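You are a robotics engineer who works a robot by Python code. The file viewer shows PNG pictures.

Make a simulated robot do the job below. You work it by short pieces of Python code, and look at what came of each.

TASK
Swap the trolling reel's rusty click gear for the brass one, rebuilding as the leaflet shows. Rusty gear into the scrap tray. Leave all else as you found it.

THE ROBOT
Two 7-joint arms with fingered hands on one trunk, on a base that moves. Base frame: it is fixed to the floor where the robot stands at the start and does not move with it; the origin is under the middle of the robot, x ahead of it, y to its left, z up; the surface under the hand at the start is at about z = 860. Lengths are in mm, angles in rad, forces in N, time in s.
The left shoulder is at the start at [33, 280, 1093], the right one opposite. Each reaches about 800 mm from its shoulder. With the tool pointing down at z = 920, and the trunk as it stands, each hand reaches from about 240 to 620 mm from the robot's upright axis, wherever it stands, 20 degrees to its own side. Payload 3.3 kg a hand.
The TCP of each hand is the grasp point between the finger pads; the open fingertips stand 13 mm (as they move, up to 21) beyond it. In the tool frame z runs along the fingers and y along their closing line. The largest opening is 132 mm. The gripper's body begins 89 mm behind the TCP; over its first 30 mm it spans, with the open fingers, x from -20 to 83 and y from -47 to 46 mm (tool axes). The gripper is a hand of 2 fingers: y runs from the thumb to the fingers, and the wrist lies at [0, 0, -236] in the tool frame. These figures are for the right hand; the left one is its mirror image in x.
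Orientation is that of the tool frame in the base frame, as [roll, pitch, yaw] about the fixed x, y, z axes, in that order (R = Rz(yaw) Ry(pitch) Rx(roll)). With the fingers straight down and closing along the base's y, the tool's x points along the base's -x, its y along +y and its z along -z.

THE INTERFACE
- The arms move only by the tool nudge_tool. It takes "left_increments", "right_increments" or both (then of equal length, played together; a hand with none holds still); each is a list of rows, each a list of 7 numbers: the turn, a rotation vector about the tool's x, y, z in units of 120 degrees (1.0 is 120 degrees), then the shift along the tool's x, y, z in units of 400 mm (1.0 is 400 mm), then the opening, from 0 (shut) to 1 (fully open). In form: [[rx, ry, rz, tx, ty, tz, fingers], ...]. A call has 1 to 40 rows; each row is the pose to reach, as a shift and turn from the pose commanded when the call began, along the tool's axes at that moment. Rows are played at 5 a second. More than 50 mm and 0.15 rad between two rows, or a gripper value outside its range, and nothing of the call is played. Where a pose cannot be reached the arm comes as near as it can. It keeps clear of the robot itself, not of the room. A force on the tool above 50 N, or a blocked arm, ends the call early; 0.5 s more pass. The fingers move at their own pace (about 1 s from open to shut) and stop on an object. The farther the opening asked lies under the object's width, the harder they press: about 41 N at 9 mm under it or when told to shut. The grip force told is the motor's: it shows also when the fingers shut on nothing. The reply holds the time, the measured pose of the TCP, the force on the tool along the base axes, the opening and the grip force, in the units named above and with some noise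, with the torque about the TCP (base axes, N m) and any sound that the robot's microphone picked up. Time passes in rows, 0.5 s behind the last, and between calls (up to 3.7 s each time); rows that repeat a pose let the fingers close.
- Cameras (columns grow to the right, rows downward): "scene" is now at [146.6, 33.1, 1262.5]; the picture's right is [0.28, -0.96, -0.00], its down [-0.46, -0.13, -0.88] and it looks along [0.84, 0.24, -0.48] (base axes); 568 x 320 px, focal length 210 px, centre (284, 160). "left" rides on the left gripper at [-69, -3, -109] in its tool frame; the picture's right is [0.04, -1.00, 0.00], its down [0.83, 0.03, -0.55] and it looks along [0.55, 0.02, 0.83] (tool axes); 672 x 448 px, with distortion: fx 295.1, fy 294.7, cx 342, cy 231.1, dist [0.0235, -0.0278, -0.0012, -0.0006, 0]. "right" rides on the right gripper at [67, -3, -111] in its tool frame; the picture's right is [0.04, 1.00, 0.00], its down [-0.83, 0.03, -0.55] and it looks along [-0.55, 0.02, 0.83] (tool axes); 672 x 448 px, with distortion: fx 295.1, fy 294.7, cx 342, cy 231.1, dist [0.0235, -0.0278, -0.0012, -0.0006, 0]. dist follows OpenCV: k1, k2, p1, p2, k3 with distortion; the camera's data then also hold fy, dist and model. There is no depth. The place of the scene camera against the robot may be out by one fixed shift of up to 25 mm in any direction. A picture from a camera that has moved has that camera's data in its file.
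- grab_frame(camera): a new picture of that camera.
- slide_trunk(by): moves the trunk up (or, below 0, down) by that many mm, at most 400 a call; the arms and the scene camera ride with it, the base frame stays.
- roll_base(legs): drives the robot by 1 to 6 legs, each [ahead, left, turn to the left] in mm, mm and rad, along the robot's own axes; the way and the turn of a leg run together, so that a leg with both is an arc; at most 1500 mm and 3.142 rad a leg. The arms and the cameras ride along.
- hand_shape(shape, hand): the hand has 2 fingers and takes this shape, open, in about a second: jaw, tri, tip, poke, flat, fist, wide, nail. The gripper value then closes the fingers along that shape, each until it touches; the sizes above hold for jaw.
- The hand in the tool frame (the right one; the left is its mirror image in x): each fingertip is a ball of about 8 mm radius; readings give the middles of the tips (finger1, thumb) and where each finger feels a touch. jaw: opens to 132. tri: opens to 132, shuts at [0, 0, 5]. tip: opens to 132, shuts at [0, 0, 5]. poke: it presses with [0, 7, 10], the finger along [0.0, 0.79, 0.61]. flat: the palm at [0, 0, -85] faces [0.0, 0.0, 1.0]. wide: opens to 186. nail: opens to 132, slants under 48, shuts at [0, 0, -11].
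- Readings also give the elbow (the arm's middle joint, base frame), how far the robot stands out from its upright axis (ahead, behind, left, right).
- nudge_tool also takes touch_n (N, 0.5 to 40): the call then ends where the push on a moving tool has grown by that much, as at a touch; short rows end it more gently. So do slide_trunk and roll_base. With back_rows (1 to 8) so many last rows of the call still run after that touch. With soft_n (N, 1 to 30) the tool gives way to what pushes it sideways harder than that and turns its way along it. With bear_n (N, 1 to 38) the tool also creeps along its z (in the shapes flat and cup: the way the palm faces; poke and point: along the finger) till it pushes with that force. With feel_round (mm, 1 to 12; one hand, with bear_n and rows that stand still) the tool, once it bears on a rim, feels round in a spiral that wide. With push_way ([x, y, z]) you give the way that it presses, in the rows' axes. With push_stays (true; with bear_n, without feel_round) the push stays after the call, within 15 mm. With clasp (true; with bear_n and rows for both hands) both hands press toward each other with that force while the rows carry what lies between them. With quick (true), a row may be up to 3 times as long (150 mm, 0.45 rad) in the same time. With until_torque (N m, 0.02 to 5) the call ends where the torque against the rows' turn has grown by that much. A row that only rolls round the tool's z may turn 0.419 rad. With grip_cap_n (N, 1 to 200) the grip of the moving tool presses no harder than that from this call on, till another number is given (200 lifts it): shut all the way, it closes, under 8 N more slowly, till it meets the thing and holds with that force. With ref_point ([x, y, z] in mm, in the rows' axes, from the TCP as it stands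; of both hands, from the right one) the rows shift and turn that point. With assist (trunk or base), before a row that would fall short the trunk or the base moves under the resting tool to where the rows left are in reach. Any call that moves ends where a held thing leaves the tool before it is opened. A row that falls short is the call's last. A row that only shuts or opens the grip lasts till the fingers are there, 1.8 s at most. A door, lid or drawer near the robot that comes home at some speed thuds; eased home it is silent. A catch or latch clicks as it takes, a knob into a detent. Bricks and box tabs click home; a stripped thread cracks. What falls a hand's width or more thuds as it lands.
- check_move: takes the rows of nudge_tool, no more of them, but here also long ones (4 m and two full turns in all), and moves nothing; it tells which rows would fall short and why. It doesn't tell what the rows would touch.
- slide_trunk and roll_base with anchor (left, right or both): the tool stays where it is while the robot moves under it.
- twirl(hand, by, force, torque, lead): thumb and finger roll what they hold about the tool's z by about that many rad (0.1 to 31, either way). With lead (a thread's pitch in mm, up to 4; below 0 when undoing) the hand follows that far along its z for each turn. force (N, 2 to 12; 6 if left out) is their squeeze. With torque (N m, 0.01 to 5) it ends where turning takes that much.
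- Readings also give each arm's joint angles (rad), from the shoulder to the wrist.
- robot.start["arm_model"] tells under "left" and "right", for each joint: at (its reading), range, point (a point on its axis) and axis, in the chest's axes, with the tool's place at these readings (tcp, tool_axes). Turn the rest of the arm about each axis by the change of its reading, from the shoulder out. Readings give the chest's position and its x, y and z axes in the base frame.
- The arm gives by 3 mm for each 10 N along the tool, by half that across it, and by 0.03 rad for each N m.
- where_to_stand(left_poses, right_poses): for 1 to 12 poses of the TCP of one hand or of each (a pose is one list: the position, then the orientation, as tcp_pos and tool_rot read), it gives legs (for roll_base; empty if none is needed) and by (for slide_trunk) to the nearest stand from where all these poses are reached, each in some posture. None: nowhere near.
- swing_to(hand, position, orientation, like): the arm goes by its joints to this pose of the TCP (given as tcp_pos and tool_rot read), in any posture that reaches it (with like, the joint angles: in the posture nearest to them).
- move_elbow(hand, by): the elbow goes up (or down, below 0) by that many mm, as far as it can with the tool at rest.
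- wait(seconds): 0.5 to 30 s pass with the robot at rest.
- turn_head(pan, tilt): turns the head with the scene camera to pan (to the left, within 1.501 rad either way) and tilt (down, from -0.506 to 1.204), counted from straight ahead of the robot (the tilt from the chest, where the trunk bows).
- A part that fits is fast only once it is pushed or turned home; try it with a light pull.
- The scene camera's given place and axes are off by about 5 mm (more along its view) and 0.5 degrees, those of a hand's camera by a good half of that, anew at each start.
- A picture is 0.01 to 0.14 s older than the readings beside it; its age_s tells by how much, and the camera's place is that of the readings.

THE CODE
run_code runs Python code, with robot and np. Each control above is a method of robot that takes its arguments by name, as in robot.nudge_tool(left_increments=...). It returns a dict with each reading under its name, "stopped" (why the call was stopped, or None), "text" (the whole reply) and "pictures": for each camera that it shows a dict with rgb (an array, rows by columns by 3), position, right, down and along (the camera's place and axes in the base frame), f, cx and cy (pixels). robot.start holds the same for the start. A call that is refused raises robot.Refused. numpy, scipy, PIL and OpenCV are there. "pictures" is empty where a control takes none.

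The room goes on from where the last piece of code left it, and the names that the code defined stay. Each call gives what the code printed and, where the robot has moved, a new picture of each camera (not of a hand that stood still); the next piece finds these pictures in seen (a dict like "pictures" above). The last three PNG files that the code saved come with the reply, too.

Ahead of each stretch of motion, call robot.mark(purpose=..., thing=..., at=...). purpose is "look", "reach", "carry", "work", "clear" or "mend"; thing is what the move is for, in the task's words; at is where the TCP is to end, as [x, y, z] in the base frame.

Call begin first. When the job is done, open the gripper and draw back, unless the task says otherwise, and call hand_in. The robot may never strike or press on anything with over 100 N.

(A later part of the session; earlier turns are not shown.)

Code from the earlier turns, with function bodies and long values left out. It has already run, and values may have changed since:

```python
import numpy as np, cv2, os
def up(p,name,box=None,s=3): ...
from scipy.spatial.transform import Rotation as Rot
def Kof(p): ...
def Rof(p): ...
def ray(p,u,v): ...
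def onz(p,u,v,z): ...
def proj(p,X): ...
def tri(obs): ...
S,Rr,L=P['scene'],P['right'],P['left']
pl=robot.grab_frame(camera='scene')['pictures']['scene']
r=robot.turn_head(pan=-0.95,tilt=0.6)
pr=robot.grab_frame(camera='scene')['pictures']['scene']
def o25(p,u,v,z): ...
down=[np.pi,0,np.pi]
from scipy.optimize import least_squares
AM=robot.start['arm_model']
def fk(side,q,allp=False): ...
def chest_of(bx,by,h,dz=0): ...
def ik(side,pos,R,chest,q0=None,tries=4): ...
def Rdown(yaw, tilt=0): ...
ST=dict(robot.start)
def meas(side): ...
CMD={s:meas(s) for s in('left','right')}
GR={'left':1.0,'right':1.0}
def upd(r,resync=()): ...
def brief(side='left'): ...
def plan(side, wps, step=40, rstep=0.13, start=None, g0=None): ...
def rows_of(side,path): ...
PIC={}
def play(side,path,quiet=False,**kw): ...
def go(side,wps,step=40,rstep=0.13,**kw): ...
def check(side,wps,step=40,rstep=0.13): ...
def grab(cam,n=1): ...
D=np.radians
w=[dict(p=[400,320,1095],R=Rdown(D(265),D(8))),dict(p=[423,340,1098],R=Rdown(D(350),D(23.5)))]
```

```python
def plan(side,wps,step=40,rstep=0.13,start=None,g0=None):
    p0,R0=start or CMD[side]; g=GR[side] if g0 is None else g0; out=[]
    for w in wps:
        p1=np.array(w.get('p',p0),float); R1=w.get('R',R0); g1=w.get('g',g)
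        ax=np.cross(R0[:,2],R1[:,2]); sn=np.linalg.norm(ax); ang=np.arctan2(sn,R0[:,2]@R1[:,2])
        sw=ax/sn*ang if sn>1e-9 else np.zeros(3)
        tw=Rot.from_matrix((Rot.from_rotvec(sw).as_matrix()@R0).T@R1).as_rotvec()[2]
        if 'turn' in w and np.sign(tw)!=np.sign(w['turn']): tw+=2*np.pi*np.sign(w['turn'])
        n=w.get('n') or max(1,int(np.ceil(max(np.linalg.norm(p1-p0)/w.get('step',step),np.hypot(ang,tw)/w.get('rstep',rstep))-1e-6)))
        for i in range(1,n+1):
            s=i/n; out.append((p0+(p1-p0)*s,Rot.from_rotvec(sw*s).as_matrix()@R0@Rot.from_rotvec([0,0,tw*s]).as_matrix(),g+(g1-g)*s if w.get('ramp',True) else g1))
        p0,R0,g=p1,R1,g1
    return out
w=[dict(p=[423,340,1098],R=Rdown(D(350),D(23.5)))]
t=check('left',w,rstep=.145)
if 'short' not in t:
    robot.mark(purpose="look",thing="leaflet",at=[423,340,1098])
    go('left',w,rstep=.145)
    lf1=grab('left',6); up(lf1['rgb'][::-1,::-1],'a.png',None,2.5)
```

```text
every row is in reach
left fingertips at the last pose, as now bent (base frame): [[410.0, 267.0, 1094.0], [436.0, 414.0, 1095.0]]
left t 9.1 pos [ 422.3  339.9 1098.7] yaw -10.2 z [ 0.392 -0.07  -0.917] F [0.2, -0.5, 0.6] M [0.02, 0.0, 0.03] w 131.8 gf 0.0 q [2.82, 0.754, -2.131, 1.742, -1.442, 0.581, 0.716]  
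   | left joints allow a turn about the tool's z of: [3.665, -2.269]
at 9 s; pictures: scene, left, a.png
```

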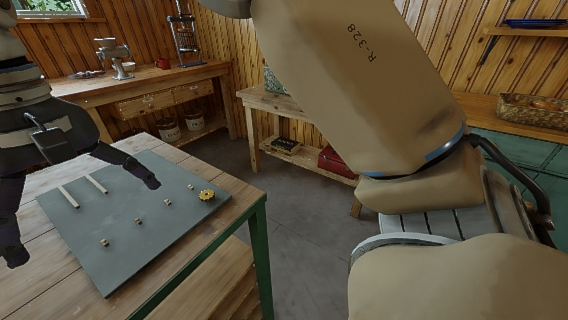

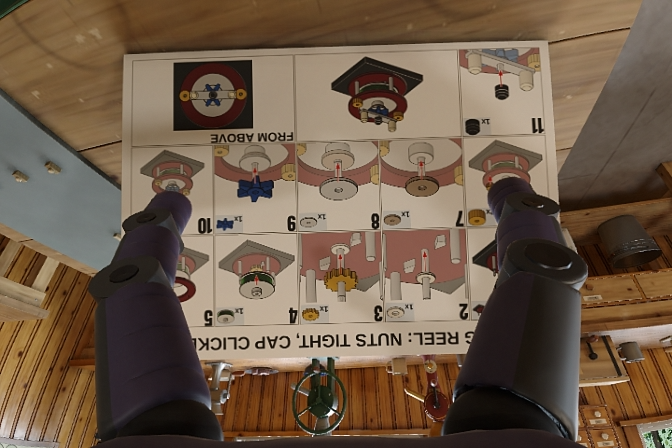

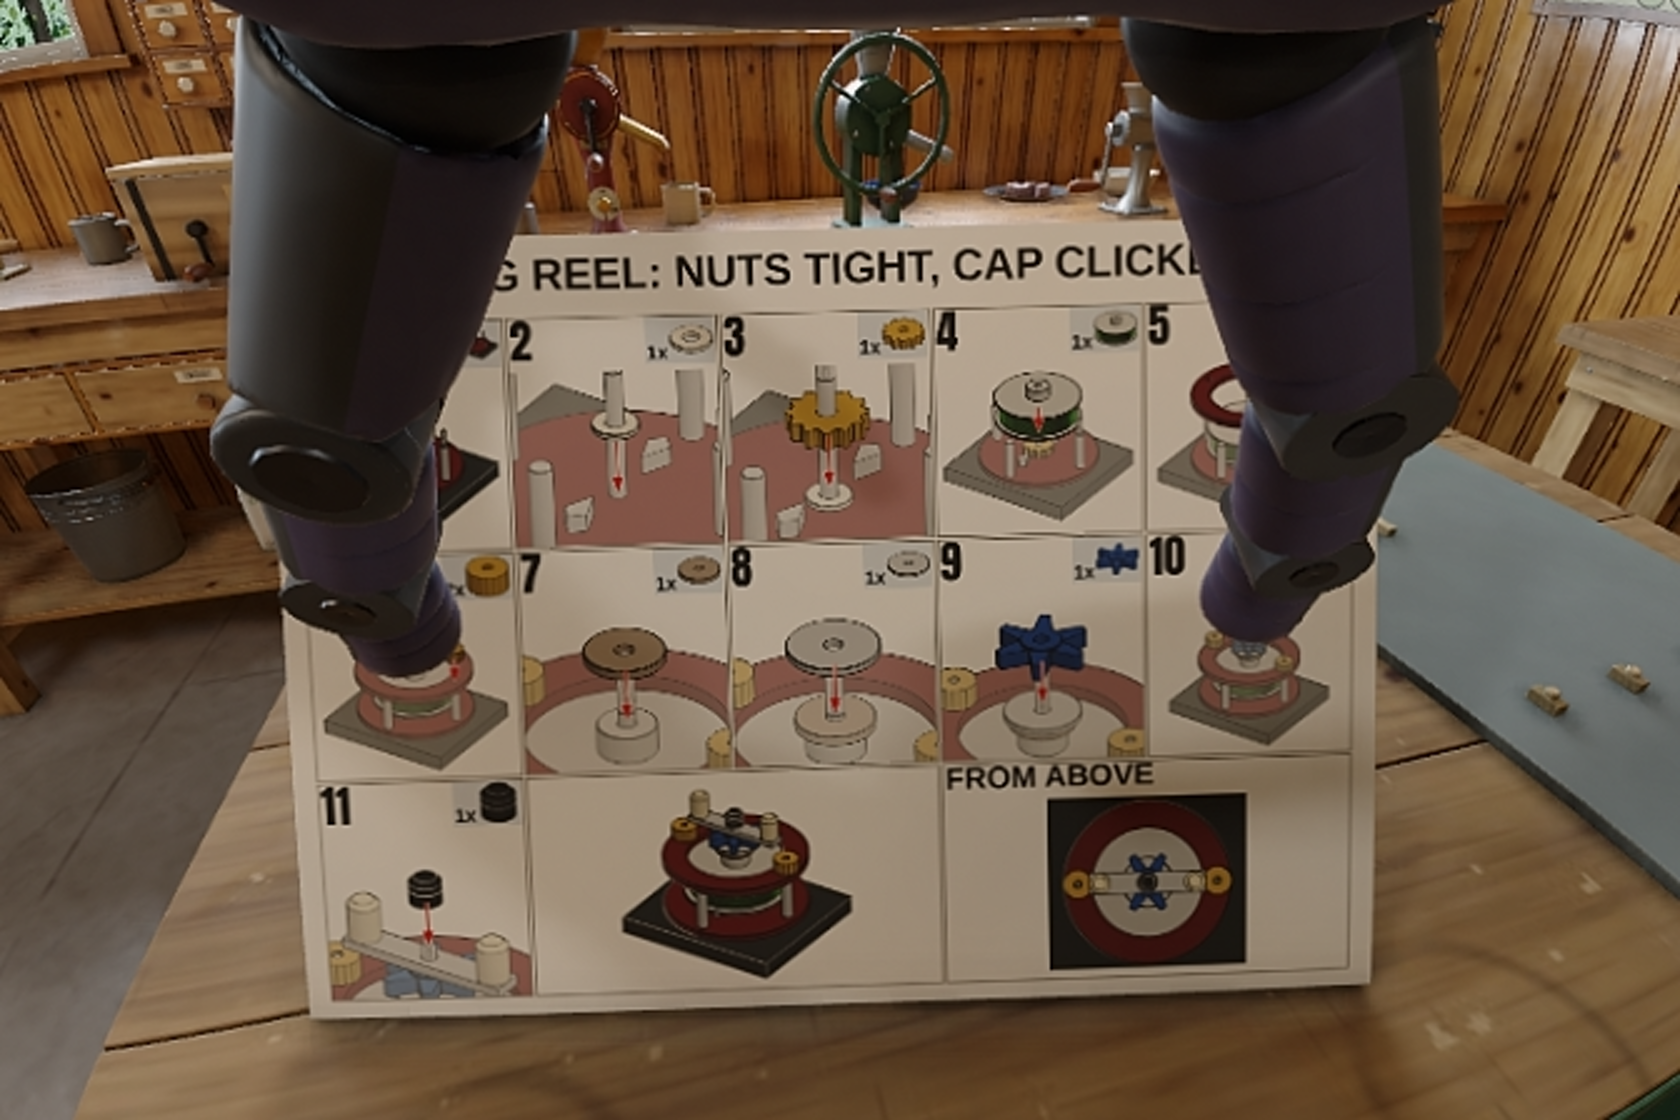

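```python
lf1=grab('left',12); im=lf1['rgb'][::-1,::-1]
up(im,'a.png',(190,115,480,225),6)
up(im,'b.png',(190,210,480,320),6)
up(im,'c.png',(120,300,520,410),4.5)
print([onz(lf1,*q,860) for q in [(124,55),(548,41)]])
```

```text
[array([420.126, 122.308, 860.   ]), array([499.899, 535.26 , 860.   ])]
at 9 s; pictures: a.png, b.png, c.png
```

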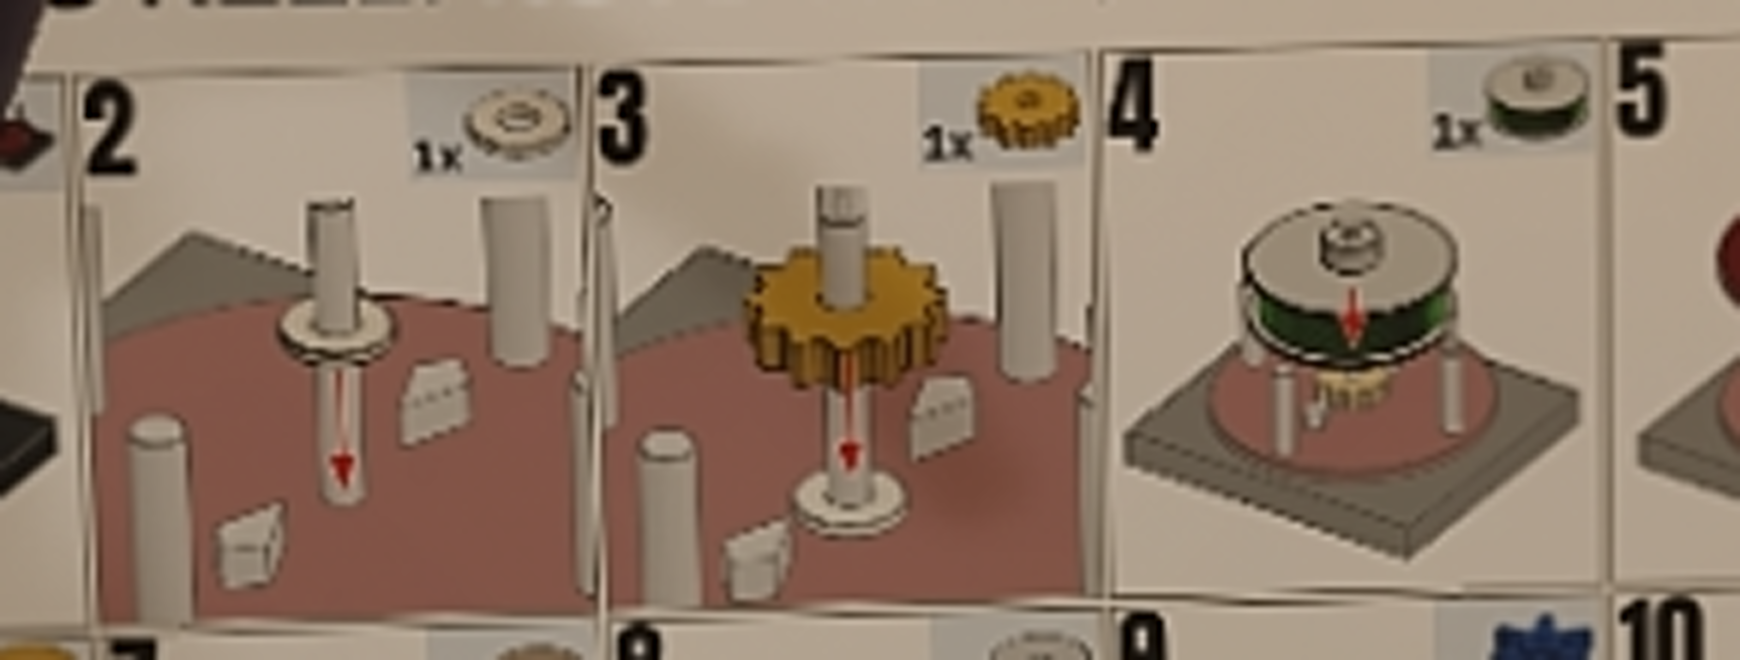

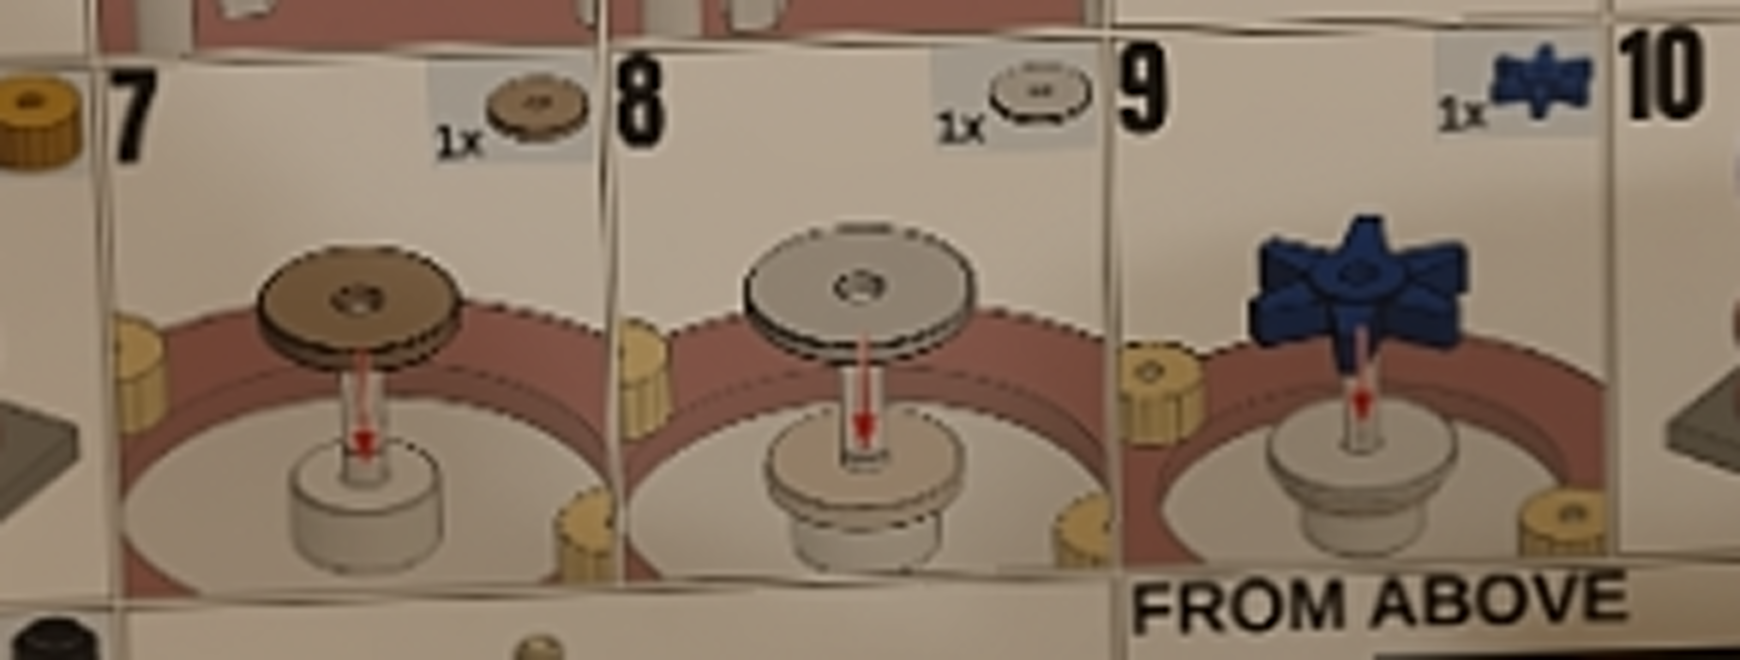

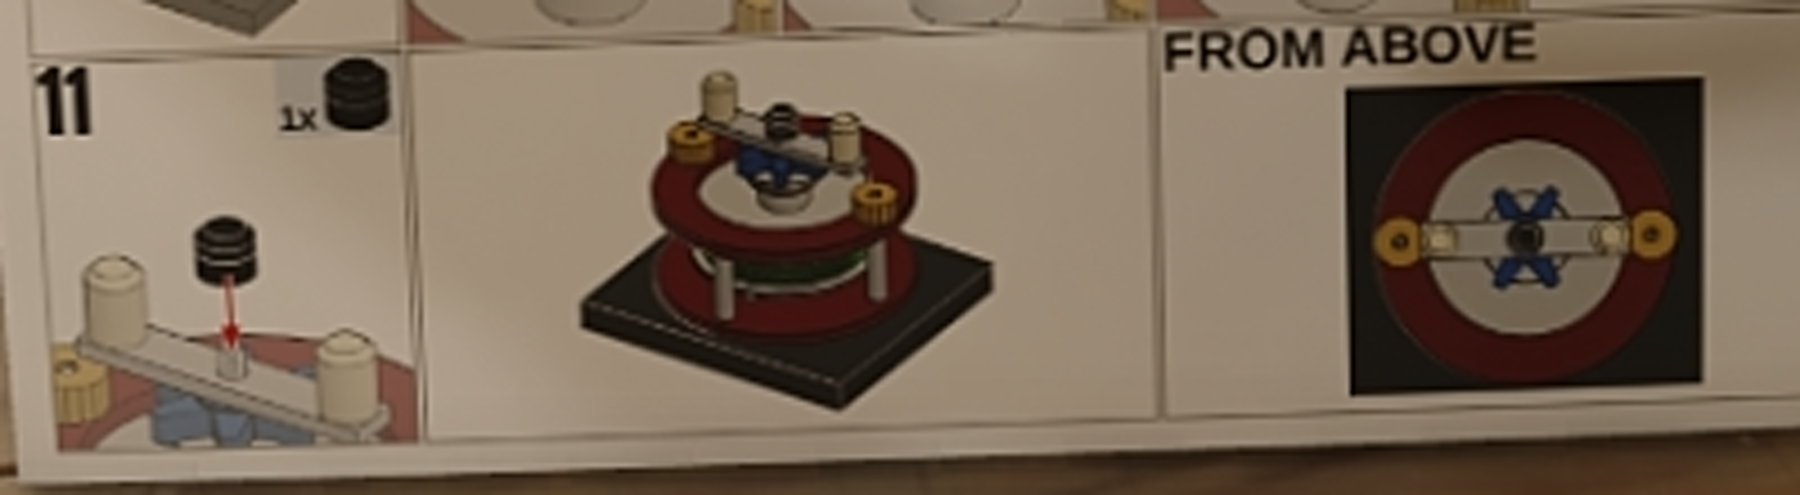

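```python
def jac(side,q):
    m=AM[side]; R=np.eye(3); t=np.zeros(3); A=[];Pn=[]
    for i in range(7):
        a=np.array(m['axis'][i]);a=a/np.linalg.norm(a);p=np.array(m['point'][i])
        A.append(R@a);Pn.append(R@p+t)
        Ri=cv2.Rodrigues(a*(q[i]-m['at'][i]))[0]; t=R@(p-Ri@p)+t; R=R@Ri
    x=R@np.array(m['tcp'])+t; A=np.array(A);Pn=np.array(Pn)
    return x,R@np.array(m['tool_axes']).T,np.vstack([np.cross(A,x-Pn).T/200,A.T])
def track(side,q,pos,R,chest,it=25):
    c,Rc=chest; p=Rc.T@(np.array(pos,float)-c); Rt=Rc.T@R; rg=np.array(AM[side]['range']); q=np.array(q,float)
    for k in range(it):
        x,Rx,J=jac(side,q); e=np.r_[(p-x)/200,cv2.Rodrigues(Rt@Rx.T)[0].ravel()]
        lo=q-rg[:,0];hi=rg[:,1]-q; g=np.exp(-lo/.15)-np.exp(-hi/.15)
        Jp=J.T@np.linalg.inv(J@J.T+1e-3*np.eye(6))
        dq=Jp@e+(np.eye(7)-Jp@J)@g*(0.15 if k<it-6 else 0); dq*=min(1,.2/(np.abs(dq).max()+1e-9))
        q=np.clip(q+dq,rg[:,0],rg[:,1])
    return q,np.linalg.norm(e),np.minimum(q-rg[:,0],rg[:,1]-q)[:6].min()
def tour(st,T,verbose=True):
    ch=chest_of(*st); q=np.array(ST['left_joint angles']); p0,R0=fk('left',q); p0=ch[0]+ch[1]@p0;R0=ch[1]@R0; out=[]
    for nm,pos,yaw,tl in T:
        path=plan('left',[dict(p=pos,R=Rdown(yaw,tl))],60,.25,start=(p0,R0)); em=0
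        for p,R,_ in path:
            q,e,mg=track('left',q,p,R,ch,14); em=max(em,e)
        p0,R0=path[-1][:2]; out.append('%s:%s%.2f'%(nm,'X' if e>.01 else ('x' if em>.02 else ''),mg))
    return ' '.join(out)
T=[('hi',(840,190,1040),np.pi,0),('lo',(840,190,895),np.pi,0),('nut',(840,134,950),np.pi,0),('nut2',(840,246,950),np.pi,0),('hi',(840,190,1040),np.pi,0),('rail',(755,-115,875),np.pi,0),('mat',(740,-250,875),np.pi,0),('p1',(535,-85,875),np.pi,0),('p2',(535,-150,875),np.pi,0),('p3',(535,-220,875),np.pi,0),('p4',(537,-286,875),np.pi,0),('gear',(472,-291,875),np.pi+.3,.45),('hi',(840,190,1040),np.pi,0),('tray',(870,440,920),D(120),0)]
for h in(100,115,135):
  for dz in(80,150,220):
    yb=-60+(-33*np.sin(D(h))-280*np.cos(D(h)))
    print(h,dz,round(yb),tour((1295,yb,D(h),dz),T))
```

```text
100 80 -44 hi:0.00 lo:0.16 nut:X0.00 nut2:0.17 hi:0.00 rail:X0.00 mat:X0.06 p1:X0.13 p2:0.60 p3:0.36 p4:0.11 gear:0.38 hi:0.18 tray:X0.00
100 150 -44 hi:0.07 lo:0.28 nut:0.04 nut2:0.24 hi:0.06 rail:x0.25 mat:0.09 p1:0.57 p2:0.74 p3:0.39 p4:X0.00 gear:0.30 hi:0.28 tray:X0.00
100 220 -44 hi:0.15 lo:0.34 nut:0.21 nut2:0.31 hi:0.10 rail:x0.34 mat:0.16 p1:0.30 p2:0.24 p3:0.31 p4:0.17 gear:X0.00 hi:X0.00 tray:X0.00
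115 80 28 hi:0.15 lo:0.28 nut:0.13 nut2:0.27 hi:0.14 rail:x0.00 mat:0.13 p1:0.32 p2:0.31 p3:0.42 p4:0.33 gear:X0.00 hi:X0.00 tray:X0.00
115 150 28 hi:0.21 lo:0.31 nut:0.19 nut2:0.31 hi:0.18 rail:x0.33 mat:0.25 p1:0.11 p2:0.25 p3:0.31 p4:0.35 gear:0.49 hi:0.17 tray:X0.00
115 220 28 hi:0.28 lo:0.35 nut:0.29 nut2:0.35 hi:0.21 rail:0.34 mat:0.34 p1:0.36 p2:0.42 p3:0.38 p4:X0.24 gear:0.62 hi:0.20 tray:X0.00
135 80 115 hi:0.26 lo:0.32 nut:0.27 nut2:0.35 hi:0.25 rail:X0.00 mat:x0.23 p1:x0.12 p2:0.26 p3:X0.18 p4:X0.27 gear:x0.58 hi:X0.00 tray:X0.00
135 150 115 hi:0.32 lo:0.33 nut:0.31 nut2:0.36 hi:0.28 rail:0.09 mat:0.21 p1:X0.00 p2:X0.00 p3:X0.00 p4:X0.00 gear:X0.00 hi:X0.00 tray:X0.00
135 220 115 hi:0.35 lo:0.35 nut:0.36 nut2:0.38 hi:0.29 rail:0.35 mat:0.44 p1:X0.00 p2:X0.02 p3:X0.05 p4:X0.05 gear:X0.05 hi:X0.00 tray:X0.00
at 9 s; pictures: none, as the robot has not moved
```

```python
robot.mark(purpose="reach",thing="trolling reel",at=[808,269,1268])
upd(robot.slide_trunk(by=170),('left','right')); brief(); print(ST['chest position'],ST['chest axes'])
R_=385
upd(robot.roll_base(legs=[[-20,-390,0],[0,-R_*np.pi/2,np.pi/2],[0,-300,0]]),('left','right')); print(ST['text'])
s1=grab('scene');l1=grab('left',4);r1=grab('right',4)
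up(s1,'a.png',None,2.5)
```

```text
left t 11.7 pos [ 421.1  340.8 1267.8] yaw -10.3 z [ 0.39  -0.071 -0.918] F [0.0, 0.4, 0.0] M [-0.01, -0.01, 0.01] w 131.8 gf 0.0 q [2.719, 0.745, -2.093, 1.695, -1.466, 0.557, 0.688]  
[7.0, 2.8, 1262.3] [[0.9999, 0.0, -0.0149], [0.0, 1.0, -0.0015], [0.0149, 0.0015, 0.9999]]
clock: 19.8
left_tcp_pos: [328.7, -351.6, 1269.5]
left_tool_rot: [3.141, -0.409, 1.386]
left_wrist_force: [0.2, -0.3, 0.1]
left_moment: [-0.04, -0.03, -0.02]
left_gripper_width: 131.8
left_finger_force: 0.0
left_shape: jaw
left_fingertips: [[0.4, 74.6, 5.2], [-0.2, -75.0, 5.5]]
left_joint angles: [2.719, 0.744, -2.094, 1.689, -1.466, 0.559, 0.684]
left_elbow: [207.6, -639.7, 1463.8]
right_tcp_pos: [771.3, -379.3, 1208.1]
right_tool_rot: [-3.138, -0.002, -1.577]
right_wrist_force: [0.4, -0.2, 0.8]
right_moment: [0.0, -0.04, -0.03]
right_gripper_width: 132.0
right_finger_force: 0.1
right_shape: jaw
right_fingertips: [[0.2, 74.4, 4.2], [-0.3, -73.7, 4.6]]
right_joint angles: [2.442, -0.068, -2.063, 1.204, -1.466, 0.983, 1.098]
right_elbow: [904.6, -556.2, 1473.7]
trunk travel left (down, up): [-544.0, 217.0]
robot x, y, heading: [672.1, -776.2, 1.564]
stands out: [448.0, 284.0, 538.0, 336.0]
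chest position: [664.2, -768.3, 1262.1]
chest axes: [[0.0063, 0.9999, -0.0147], [-1.0, 0.0063, -0.0025], [-0.0024, 0.0148, 0.9999]]
head pan, tilt: [-0.948, 0.6]
cut short: leg 2
at 20 s; pictures: scene, right, left, a.png
```

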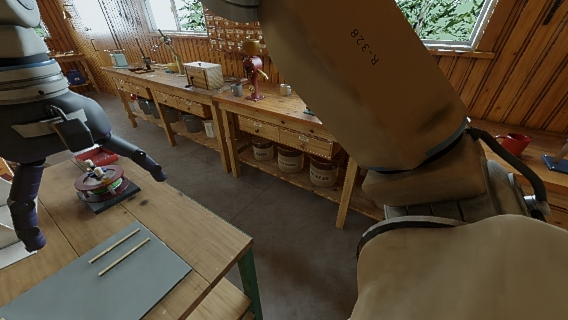

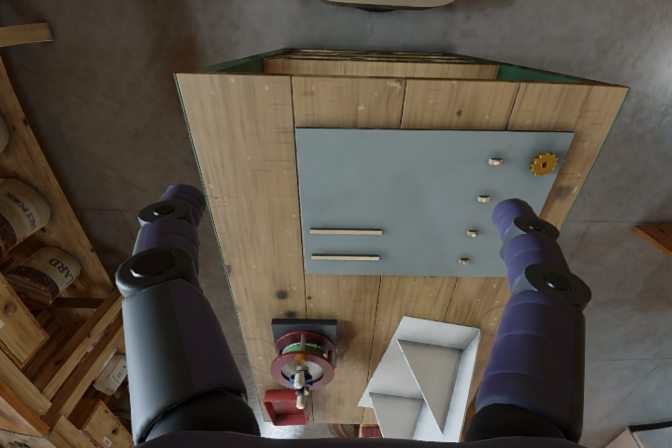

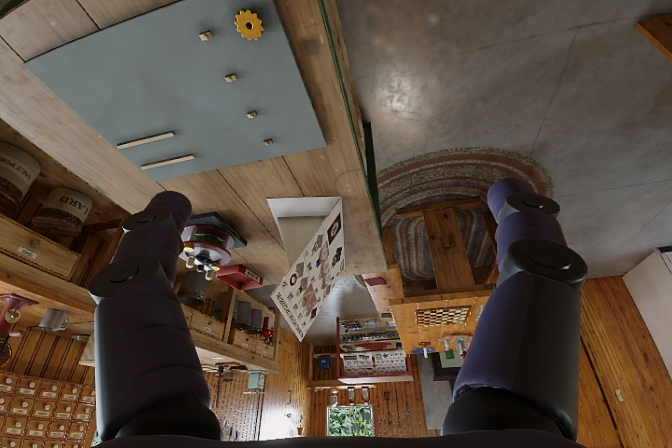

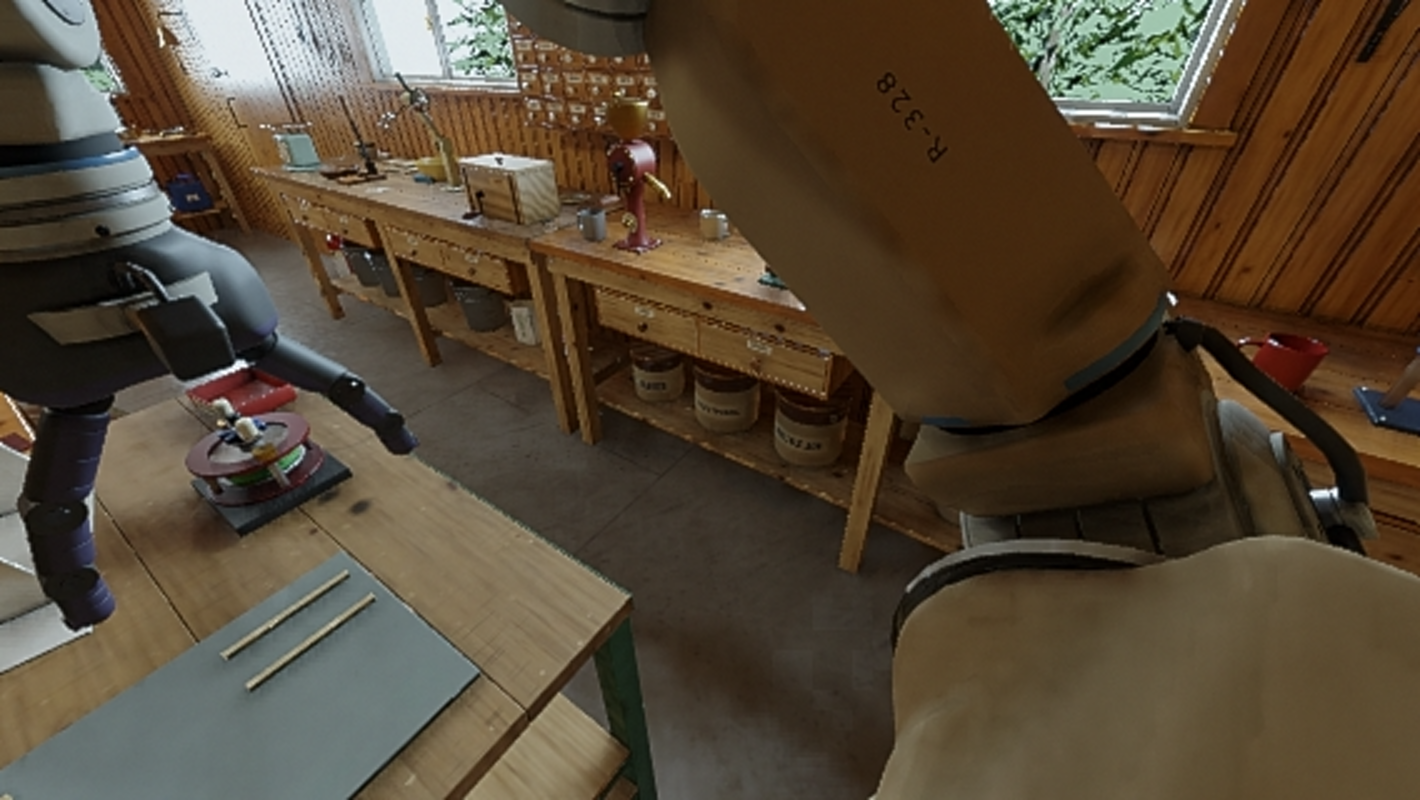

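```python
print(ST['stopped'])
print('bench legs',o25(s1,850,571,0),o25(s1,590,444,0),o25(s1,432,366,0),'top',o25(s1,530,243,900),o25(s1,800,310,900))
print('table far edge',o25(s1,632,597,860),o25(s1,413,455,860),onz(r1,174,73,860),onz(r1,262,437,860),onz(r1,629,86,860))
print('pegs',[tri([(r1,*a),(l1,*b),]) for a,b in [((495,161),(206,36)),((484,199),(231,78)),((473,233),(251,115)),((464,261),(268,142)),((543,164),(248,25))]])
r1=grab('right',10);l1=grab('left',10)
up(r1['rgb'][300:440,240:380][::-1,::-1],'a.png',None,8)
up(r1,'b.png',(290,120,590,290),6)
up(l1['rgb'][200:300,160:280][::-1,::-1],'c.png',None,9)
```

```text
None
bench legs [1913.413 -437.35     0.   ] [1881.184  726.136    0.   ] [1854.247 1878.114    0.   ] top [1755.667  700.678  900.   ] [1805.798 -209.943  900.   ]
table far edge [1021.783 -389.796  860.   ] [1011.455   81.663  860.   ] [1000.861 -392.697  860.   ] [1007.78   725.821  860.   ] [ 363.806 -402.385  860.   ]
pegs [(array([ 531.823, -295.794,  878.226]), [np.float64(4.1839724201099555), np.float64(4.183972420109972)]), (array([ 529.591, -231.729,  878.699]), [np.float64(4.87940162872853), np.float64(4.879401628728471)]), (array([ 529.73 , -164.503,  880.457]), [np.float64(4.280384354255776), np.float64(4.280384354255774)]), (array([527.62 , -99.165, 877.792]), [np.float64(4.767338974059317), np.float64(4.76733897405927)]), (array([ 463.828, -297.869,  888.439]), [np.float64(4.744032900695277), np.float64(4.74403290069519)])]
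at 20 s; pictures: a.png, b.png, c.png
```

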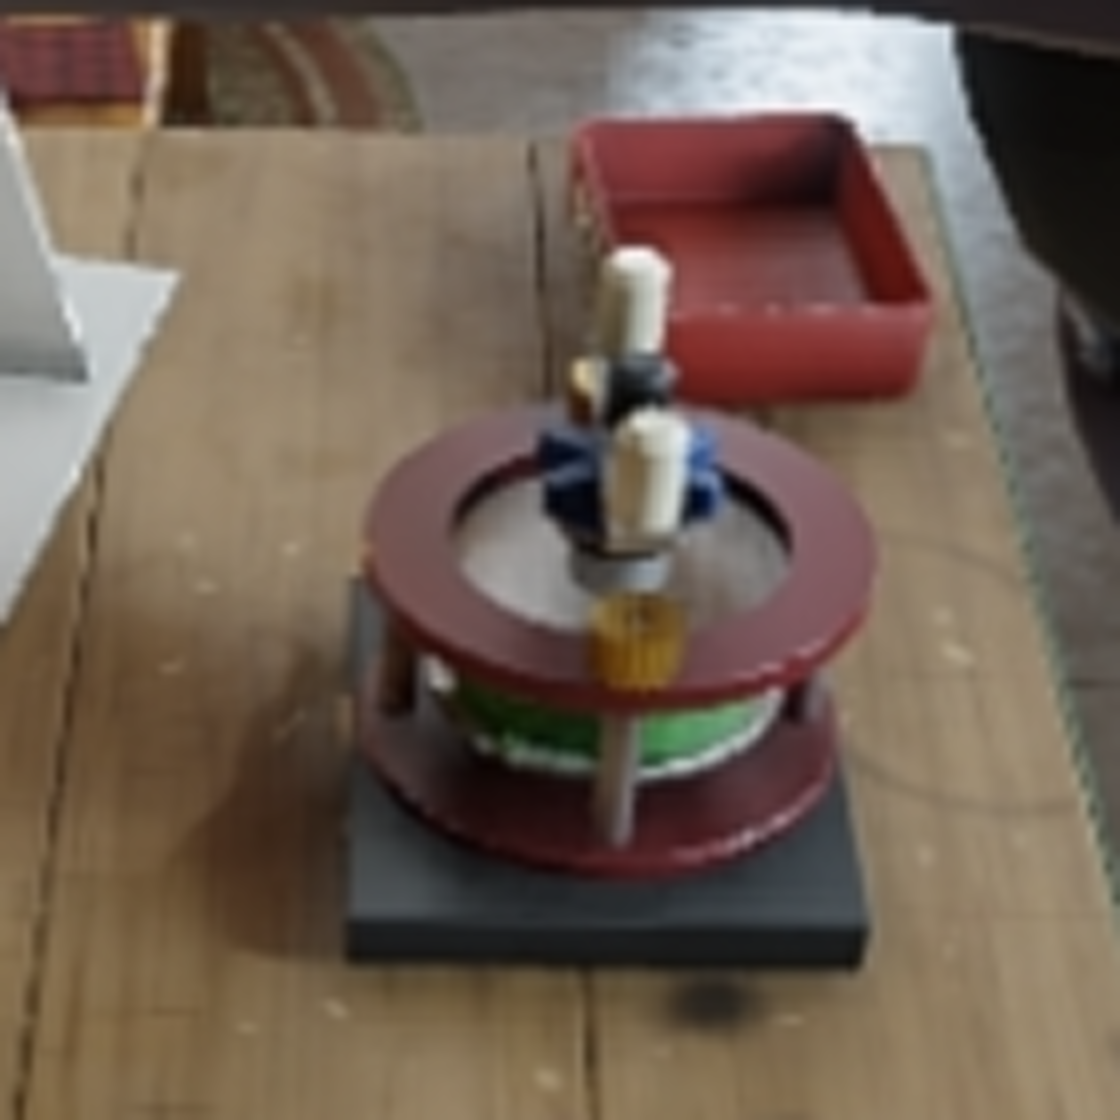

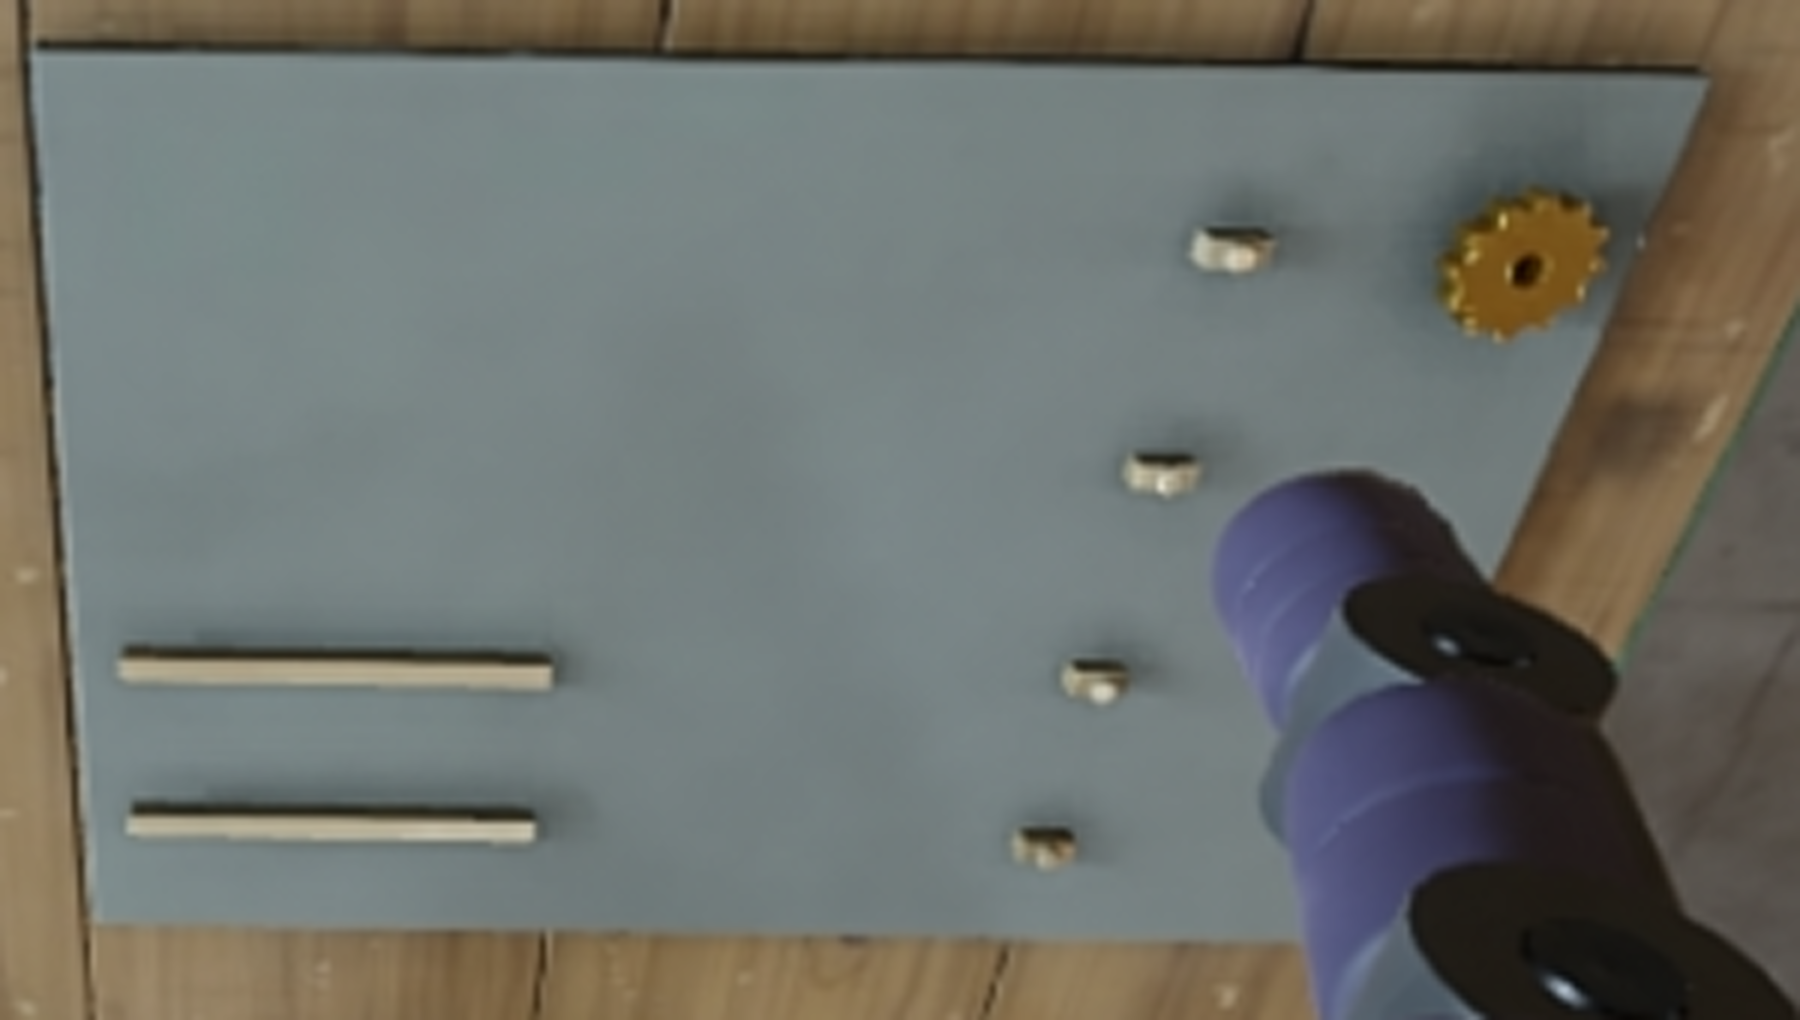

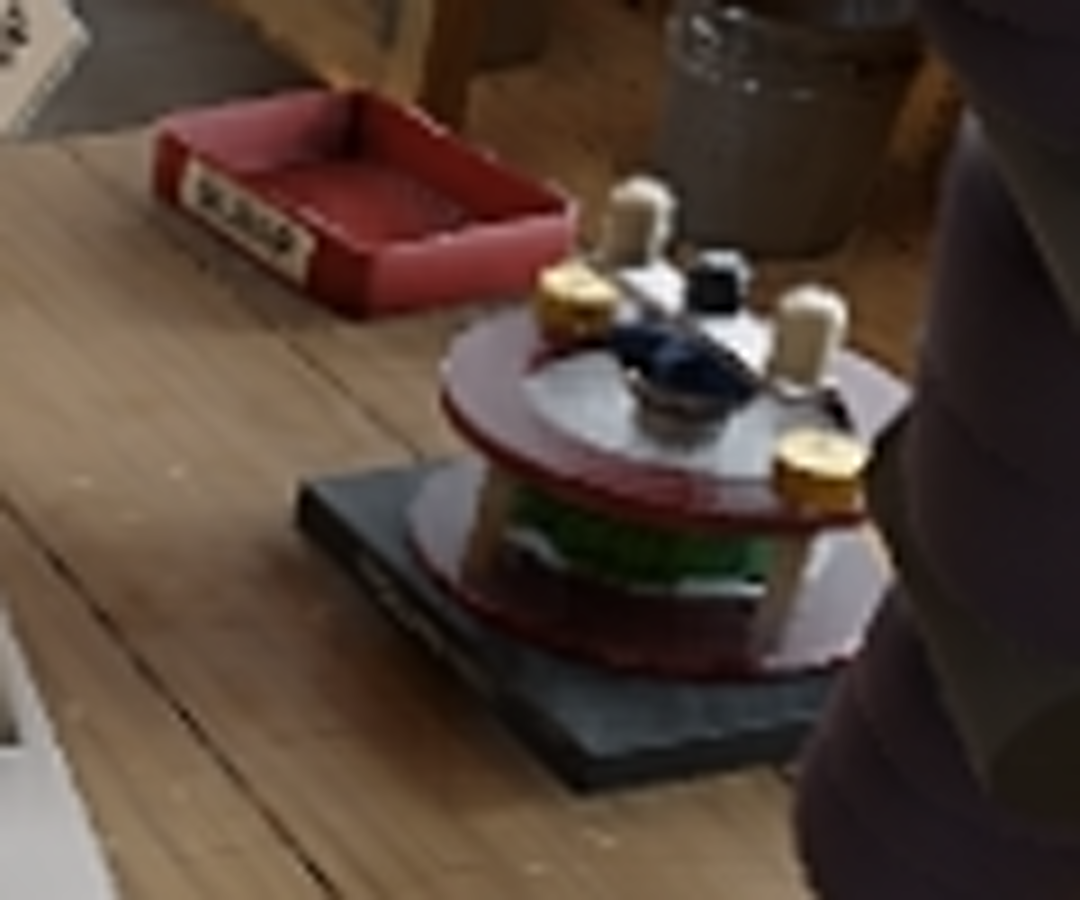

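```python
ra=lambda X,Y:(r1,380-X/8-.5,440-Y/8-.5)
lc=lambda X,Y:(l1,280-X/9-.5,300-Y/9-.5)
for nm,a,b in [('base nl',(348,922),(585,757)),('nut near',(637,612),(820,450)),('cap',(640,365),(718,262)),('knob near',(652,420),(812,295)),('knob far',(637,255),(640,185)),('tray nr',(930,303),(575,205)),('tray fl',(580,122),(160,125)),('tray fr',(845,115),(360,92))]:
    print(nm,tri([ra(*a),lc(*b)]))
print('base',onz(*ra(348,965),860),onz(*ra(865,965),860),onz(*ra(352,578),876))
print('ring',onz(*ra(366,548),935),onz(*ra(880,548),935))
print('rails',[onz(r1,290+X/6,120+Y/6,873) for X,Y in[(120,668),(552,677),(127,825),(535,830)]])
print('mat',[onz(r1,290+X/6,120+Y/6,865) for X,Y in[(33,50),(1708,75),(95,922)]])
```

```text
base nl (array([766.259,  91.395, 879.988]), [np.float64(4.130338463433295), np.float64(4.13033846343316)])
nut near (array([837.909, 115.801, 959.949]), [np.float64(4.000683634515934), np.float64(4.000683634515847)])
cap (array([837.28 , 175.134, 991.941]), [np.float64(3.464366020803015), np.float64(3.4643660208032414)])
knob near (array([837.552, 134.974, 999.75 ]), [np.float64(3.2884481317561067), np.float64(3.2884481317563083)])
knob far (array([837.476, 217.606, 998.785]), [np.float64(3.371464410540198), np.float64(3.3714644105402116)])
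tray nr (array([959.313, 406.45 , 895.53 ]), [np.float64(2.827296983827003), np.float64(2.8272969838270434)])
tray fl (array([842.373, 534.441, 893.203]), [np.float64(4.888205940162561), np.float64(4.888205940162598)])
tray fr (array([942.876, 545.648, 893.145]), [np.float64(4.52699233869523), np.float64(4.52699233869538)])
base [766.683 103.802 860.   ] [916.456 109.495 860.   ] [763.552 271.362 876.   ]
ring [768.058 190.711 935.   ] [913.652 196.447 935.   ]
rails [array([ 819.595, -147.134,  873.   ]), array([ 688.874, -148.799,  873.   ]), array([818.849, -86.54 , 873.   ]), array([687.81 , -89.504, 873.   ])]
mat [array([ 837.371, -326.183,  865.   ]), array([ 418.117, -335.176,  865.   ]), array([831.524, -37.527, 865.   ])]
at 20 s; pictures: none, as the robot has not moved
```

```python
up(L,'a.png',(320,140,560,400),4); up(r1,'b.png',(280,0,520,80),6)
for z in(100,200,300): print(z,[onz(L,*q,z)[:2] for q in[(356,168),(357,225),(368,243),(380,246)]],[onz(r1,*q,z)[:2]-[672,-776] for q in[(322,0),(340,7),(390,11),(440,7),(455,0)]])
T=[('hi',(839,180,1040),np.pi,0),('lo',(839,180,895),np.pi,0),('nut',(839,118,950),np.pi,0),('nut2',(839,242,950),np.pi,0),('hi',(839,180,1040),np.pi,0),('rail',(754,-117,875),np.pi,0),('mat',(740,-260,875),np.pi,0),('p1',(528,-90,875),np.pi,0),('p2',(530,-156,875),np.pi,0),('p3',(530,-224,875),np.pi,0),('p4',(532,-290,875),np.pi,0),('p4h',(532,-290,930),np.pi,0),('gear',(464,-293,880),np.pi+.2,.45),('hi',(839,180,1040),np.pi,0),('tray',(895,470,900),D(110),.5)]
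for h in(108,116):
  for ys in(-60,-110):
   for dz in(140,170):
    yb=ys+(-33*np.sin(D(h))-280*np.cos(D(h)))
    print(h,dz,round(yb),tour((1300,yb,D(h),dz),T))
```

```text
100 [array([ 59.026, 248.335]), array([-201.531,  247.516]), array([-300.278,  198.903]), array([-319.42 ,  144.116])] [array([171.021, 240.031]), array([112.014, 256.302]), array([-53.233, 260.953]), array([-216.016,  243.998]), array([-261.017,  223.571])]
200 [array([ 98.817, 251.79 ]), array([-137.651,  251.046]), array([-227.267,  206.928]), array([-244.64 ,  157.206])] [array([165.046, 247.496]), array([110.881, 262.432]), array([-40.807, 266.7  ]), array([-190.234,  251.137]), array([-231.542,  232.386])]
300 [array([138.607, 255.244]), array([-73.77 , 254.576]), array([-154.257,  214.953]), array([-169.86 ,  170.297])] [array([159.071, 254.96 ]), array([109.747, 268.561]), array([-28.381, 272.448]), array([-164.451,  258.276]), array([-202.066,  241.201])]
108 140 -5 hi:0.12 lo:0.29 nut:0.07 nut2:0.27 hi:0.11 rail:x0.33 mat:0.14 p1:0.12 p2:0.25 p3:0.44 p4:X0.00 p4h:0.51 gear:0.33 hi:0.22 tray:X0.00
108 170 -5 hi:0.15 lo:0.31 nut:0.12 nut2:0.29 hi:0.12 rail:x0.39 mat:0.19 p1:0.27 p2:0.45 p3:0.55 p4:X0.00 p4h:0.17 gear:0.02 hi:0.26 tray:X0.00
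108 140 -55 hi:0.18 lo:0.30 nut:0.17 nut2:0.29 hi:0.16 rail:x0.27 mat:0.18 p1:0.11 p2:0.17 p3:0.31 p4:0.40 p4h:0.07 gear:0.55 hi:0.15 tray:X0.00
108 170 -55 hi:0.21 lo:0.32 nut:0.21 nut2:0.31 hi:0.18 rail:x0.31 mat:0.22 p1:0.25 p2:0.34 p3:0.55 p4:0.28 p4h:0.66 gear:0.37 hi:x0.17 tray:X0.00
116 140 33 hi:0.19 lo:0.30 nut:0.15 nut2:0.30 hi:0.17 rail:x0.31 mat:0.25 p1:0.28 p2:0.18 p3:0.17 p4:X0.24 p4h:0.27 gear:X0.00 hi:X0.00 tray:X0.00
116 170 33 hi:0.22 lo:0.32 nut:0.19 nut2:0.32 hi:0.18 rail:x0.35 mat:0.30 p1:0.31 p2:0.28 p3:0.27 p4:X0.14 p4h:0.20 gear:0.03 hi:X0.00 tray:X0.00
116 140 -17 hi:0.24 lo:0.32 nut:0.23 nut2:0.32 hi:0.21 rail:x0.15 mat:0.31 p1:0.27 p2:0.27 p3:0.16 p4:0.20 p4h:X0.00 gear:X0.00 hi:X0.00 tray:X0.00
116 170 -17 hi:0.26 lo:0.33 nut:0.26 nut2:0.34 hi:0.22 rail:x0.19 mat:0.34 p1:0.28 p2:0.32 p3:0.26 p4:0.30 p4h:0.10 gear:X0.00 hi:X0.00 tray:X0.00
at 20 s; pictures: a.png, b.png
```

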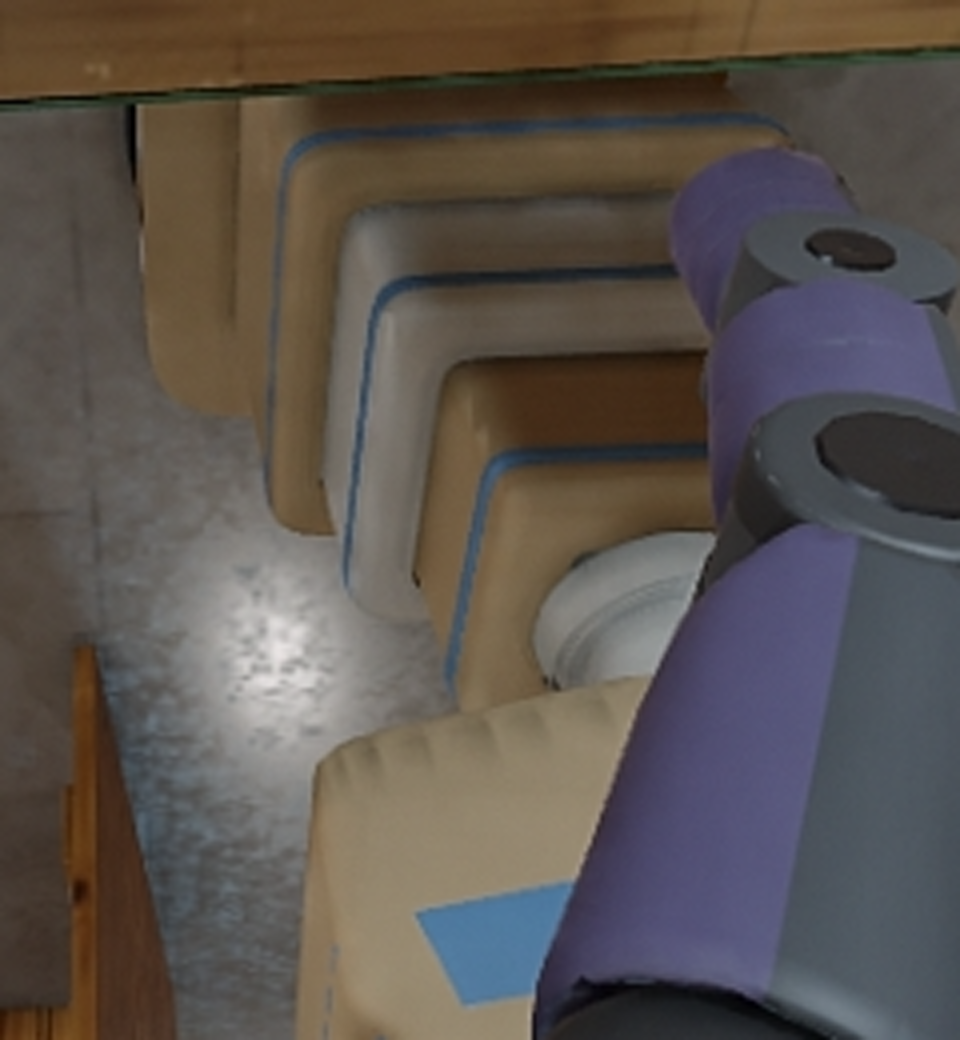

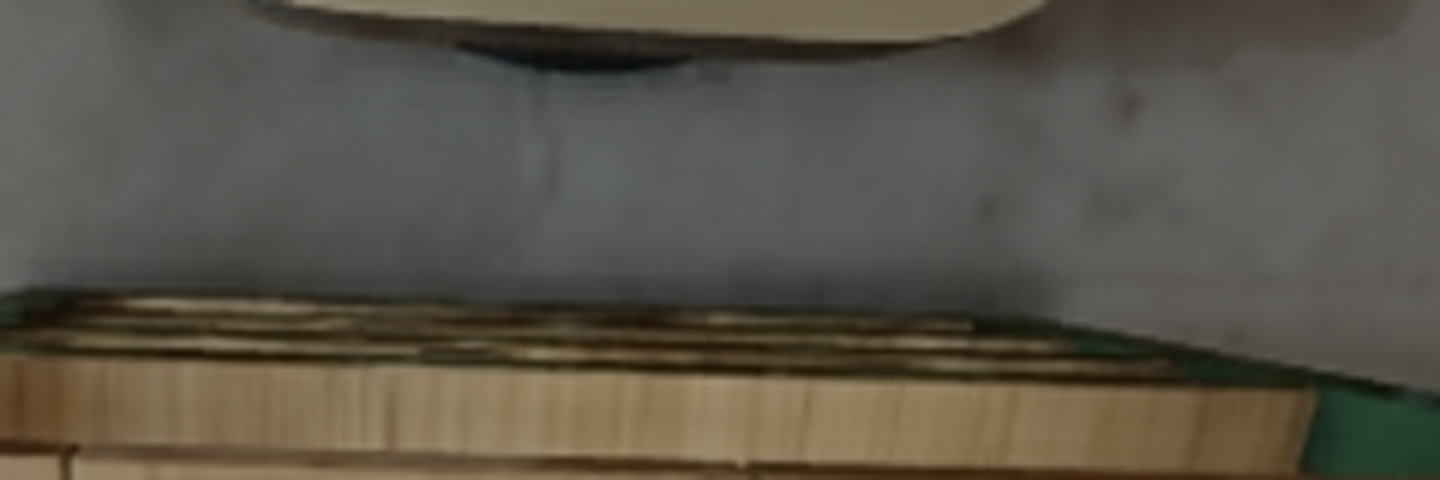

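```python
def leg_to(fr,to):
    th=to[2]-fr[2]; c,s=np.cos(fr[2]),np.sin(fr[2]); d=np.array([[c,s],[-s,c]])@(np.array(to[:2])-fr[:2])
    V=np.eye(2) if abs(th)<1e-6 else np.array([[np.sin(th),-(1-np.cos(th))],[1-np.cos(th),np.sin(th)]])/th
    return [float(x) for x in np.r_[np.linalg.solve(V,d),th]]
b0=np.array(ST['robot x, y, heading']); b1=np.array([1335,-770,b0[2]]); b2=np.array([1325,-250,b0[2]]); b3=np.array([1300,-62,D(105)])
legs=[leg_to(b0,b1),leg_to(b1,b2),leg_to(b2,b3)]; print(legs)
robot.mark(purpose="reach",thing="trolling reel",at=[862,258,1268])
upd(robot.roll_base(legs=legs),('left','right')); print(ST['text'])
upd(robot.turn_head(pan=0.95,tilt=0.85))
s2=grab('scene',4);l2=grab('left',8)
up(s2,'a.png',None,2.5)
```

```text
[[10.705107160559317, -662.8425534624953, 0.0], [519.9200278864258, 13.533831777372054, 0.0], [190.22414935464548, 0.894358696747288, 0.2685957145940461]]
clock: 29.0
left_tcp_pos: [857.8, 262.6, 1270.2]
left_tool_rot: [-3.141, -0.411, 1.663]
left_wrist_force: [0.1, 0.7, 0.5]
left_moment: [-0.03, -0.03, -0.05]
left_gripper_width: 131.8
left_finger_force: 0.2
left_shape: jaw
left_fingertips: [[0.4, 74.6, 5.2], [-0.2, -75.0, 5.5]]
left_joint angles: [2.726, 0.747, -2.089, 1.7, -1.47, 0.56, 0.691]
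left_elbow: [820.0, -49.6, 1465.4]
right_tcp_pos: [1292.5, 357.2, 1207.1]
right_tool_rot: [-3.137, -0.002, -1.302]
right_wrist_force: [-0.7, -0.6, -0.1]
right_moment: [-0.04, -0.03, 0.0]
right_gripper_width: 132.0
right_finger_force: 0.1
right_shape: jaw
right_fingertips: [[0.2, 74.4, 4.2], [-0.3, -73.7, 4.6]]
right_joint angles: [2.447, -0.059, -2.051, 1.218, -1.47, 0.976, 1.105]
right_elbow: [1471.5, 220.0, 1470.9]
trunk travel left (down, up): [-544.0, 217.0]
robot x, y, heading: [1293.5, -54.1, 1.841]
stands out: [448.0, 300.0, 537.0, 337.0]
chest position: [1296.3, -44.9, 1262.0]
chest axes: [[-0.266, 0.9638, -0.0167], [-0.964, -0.266, -0.0015], [-0.0059, 0.0157, 0.9999]]
head pan, tilt: [-0.948, 0.6]
at 31 s; pictures: scene, right, left, a.png
```

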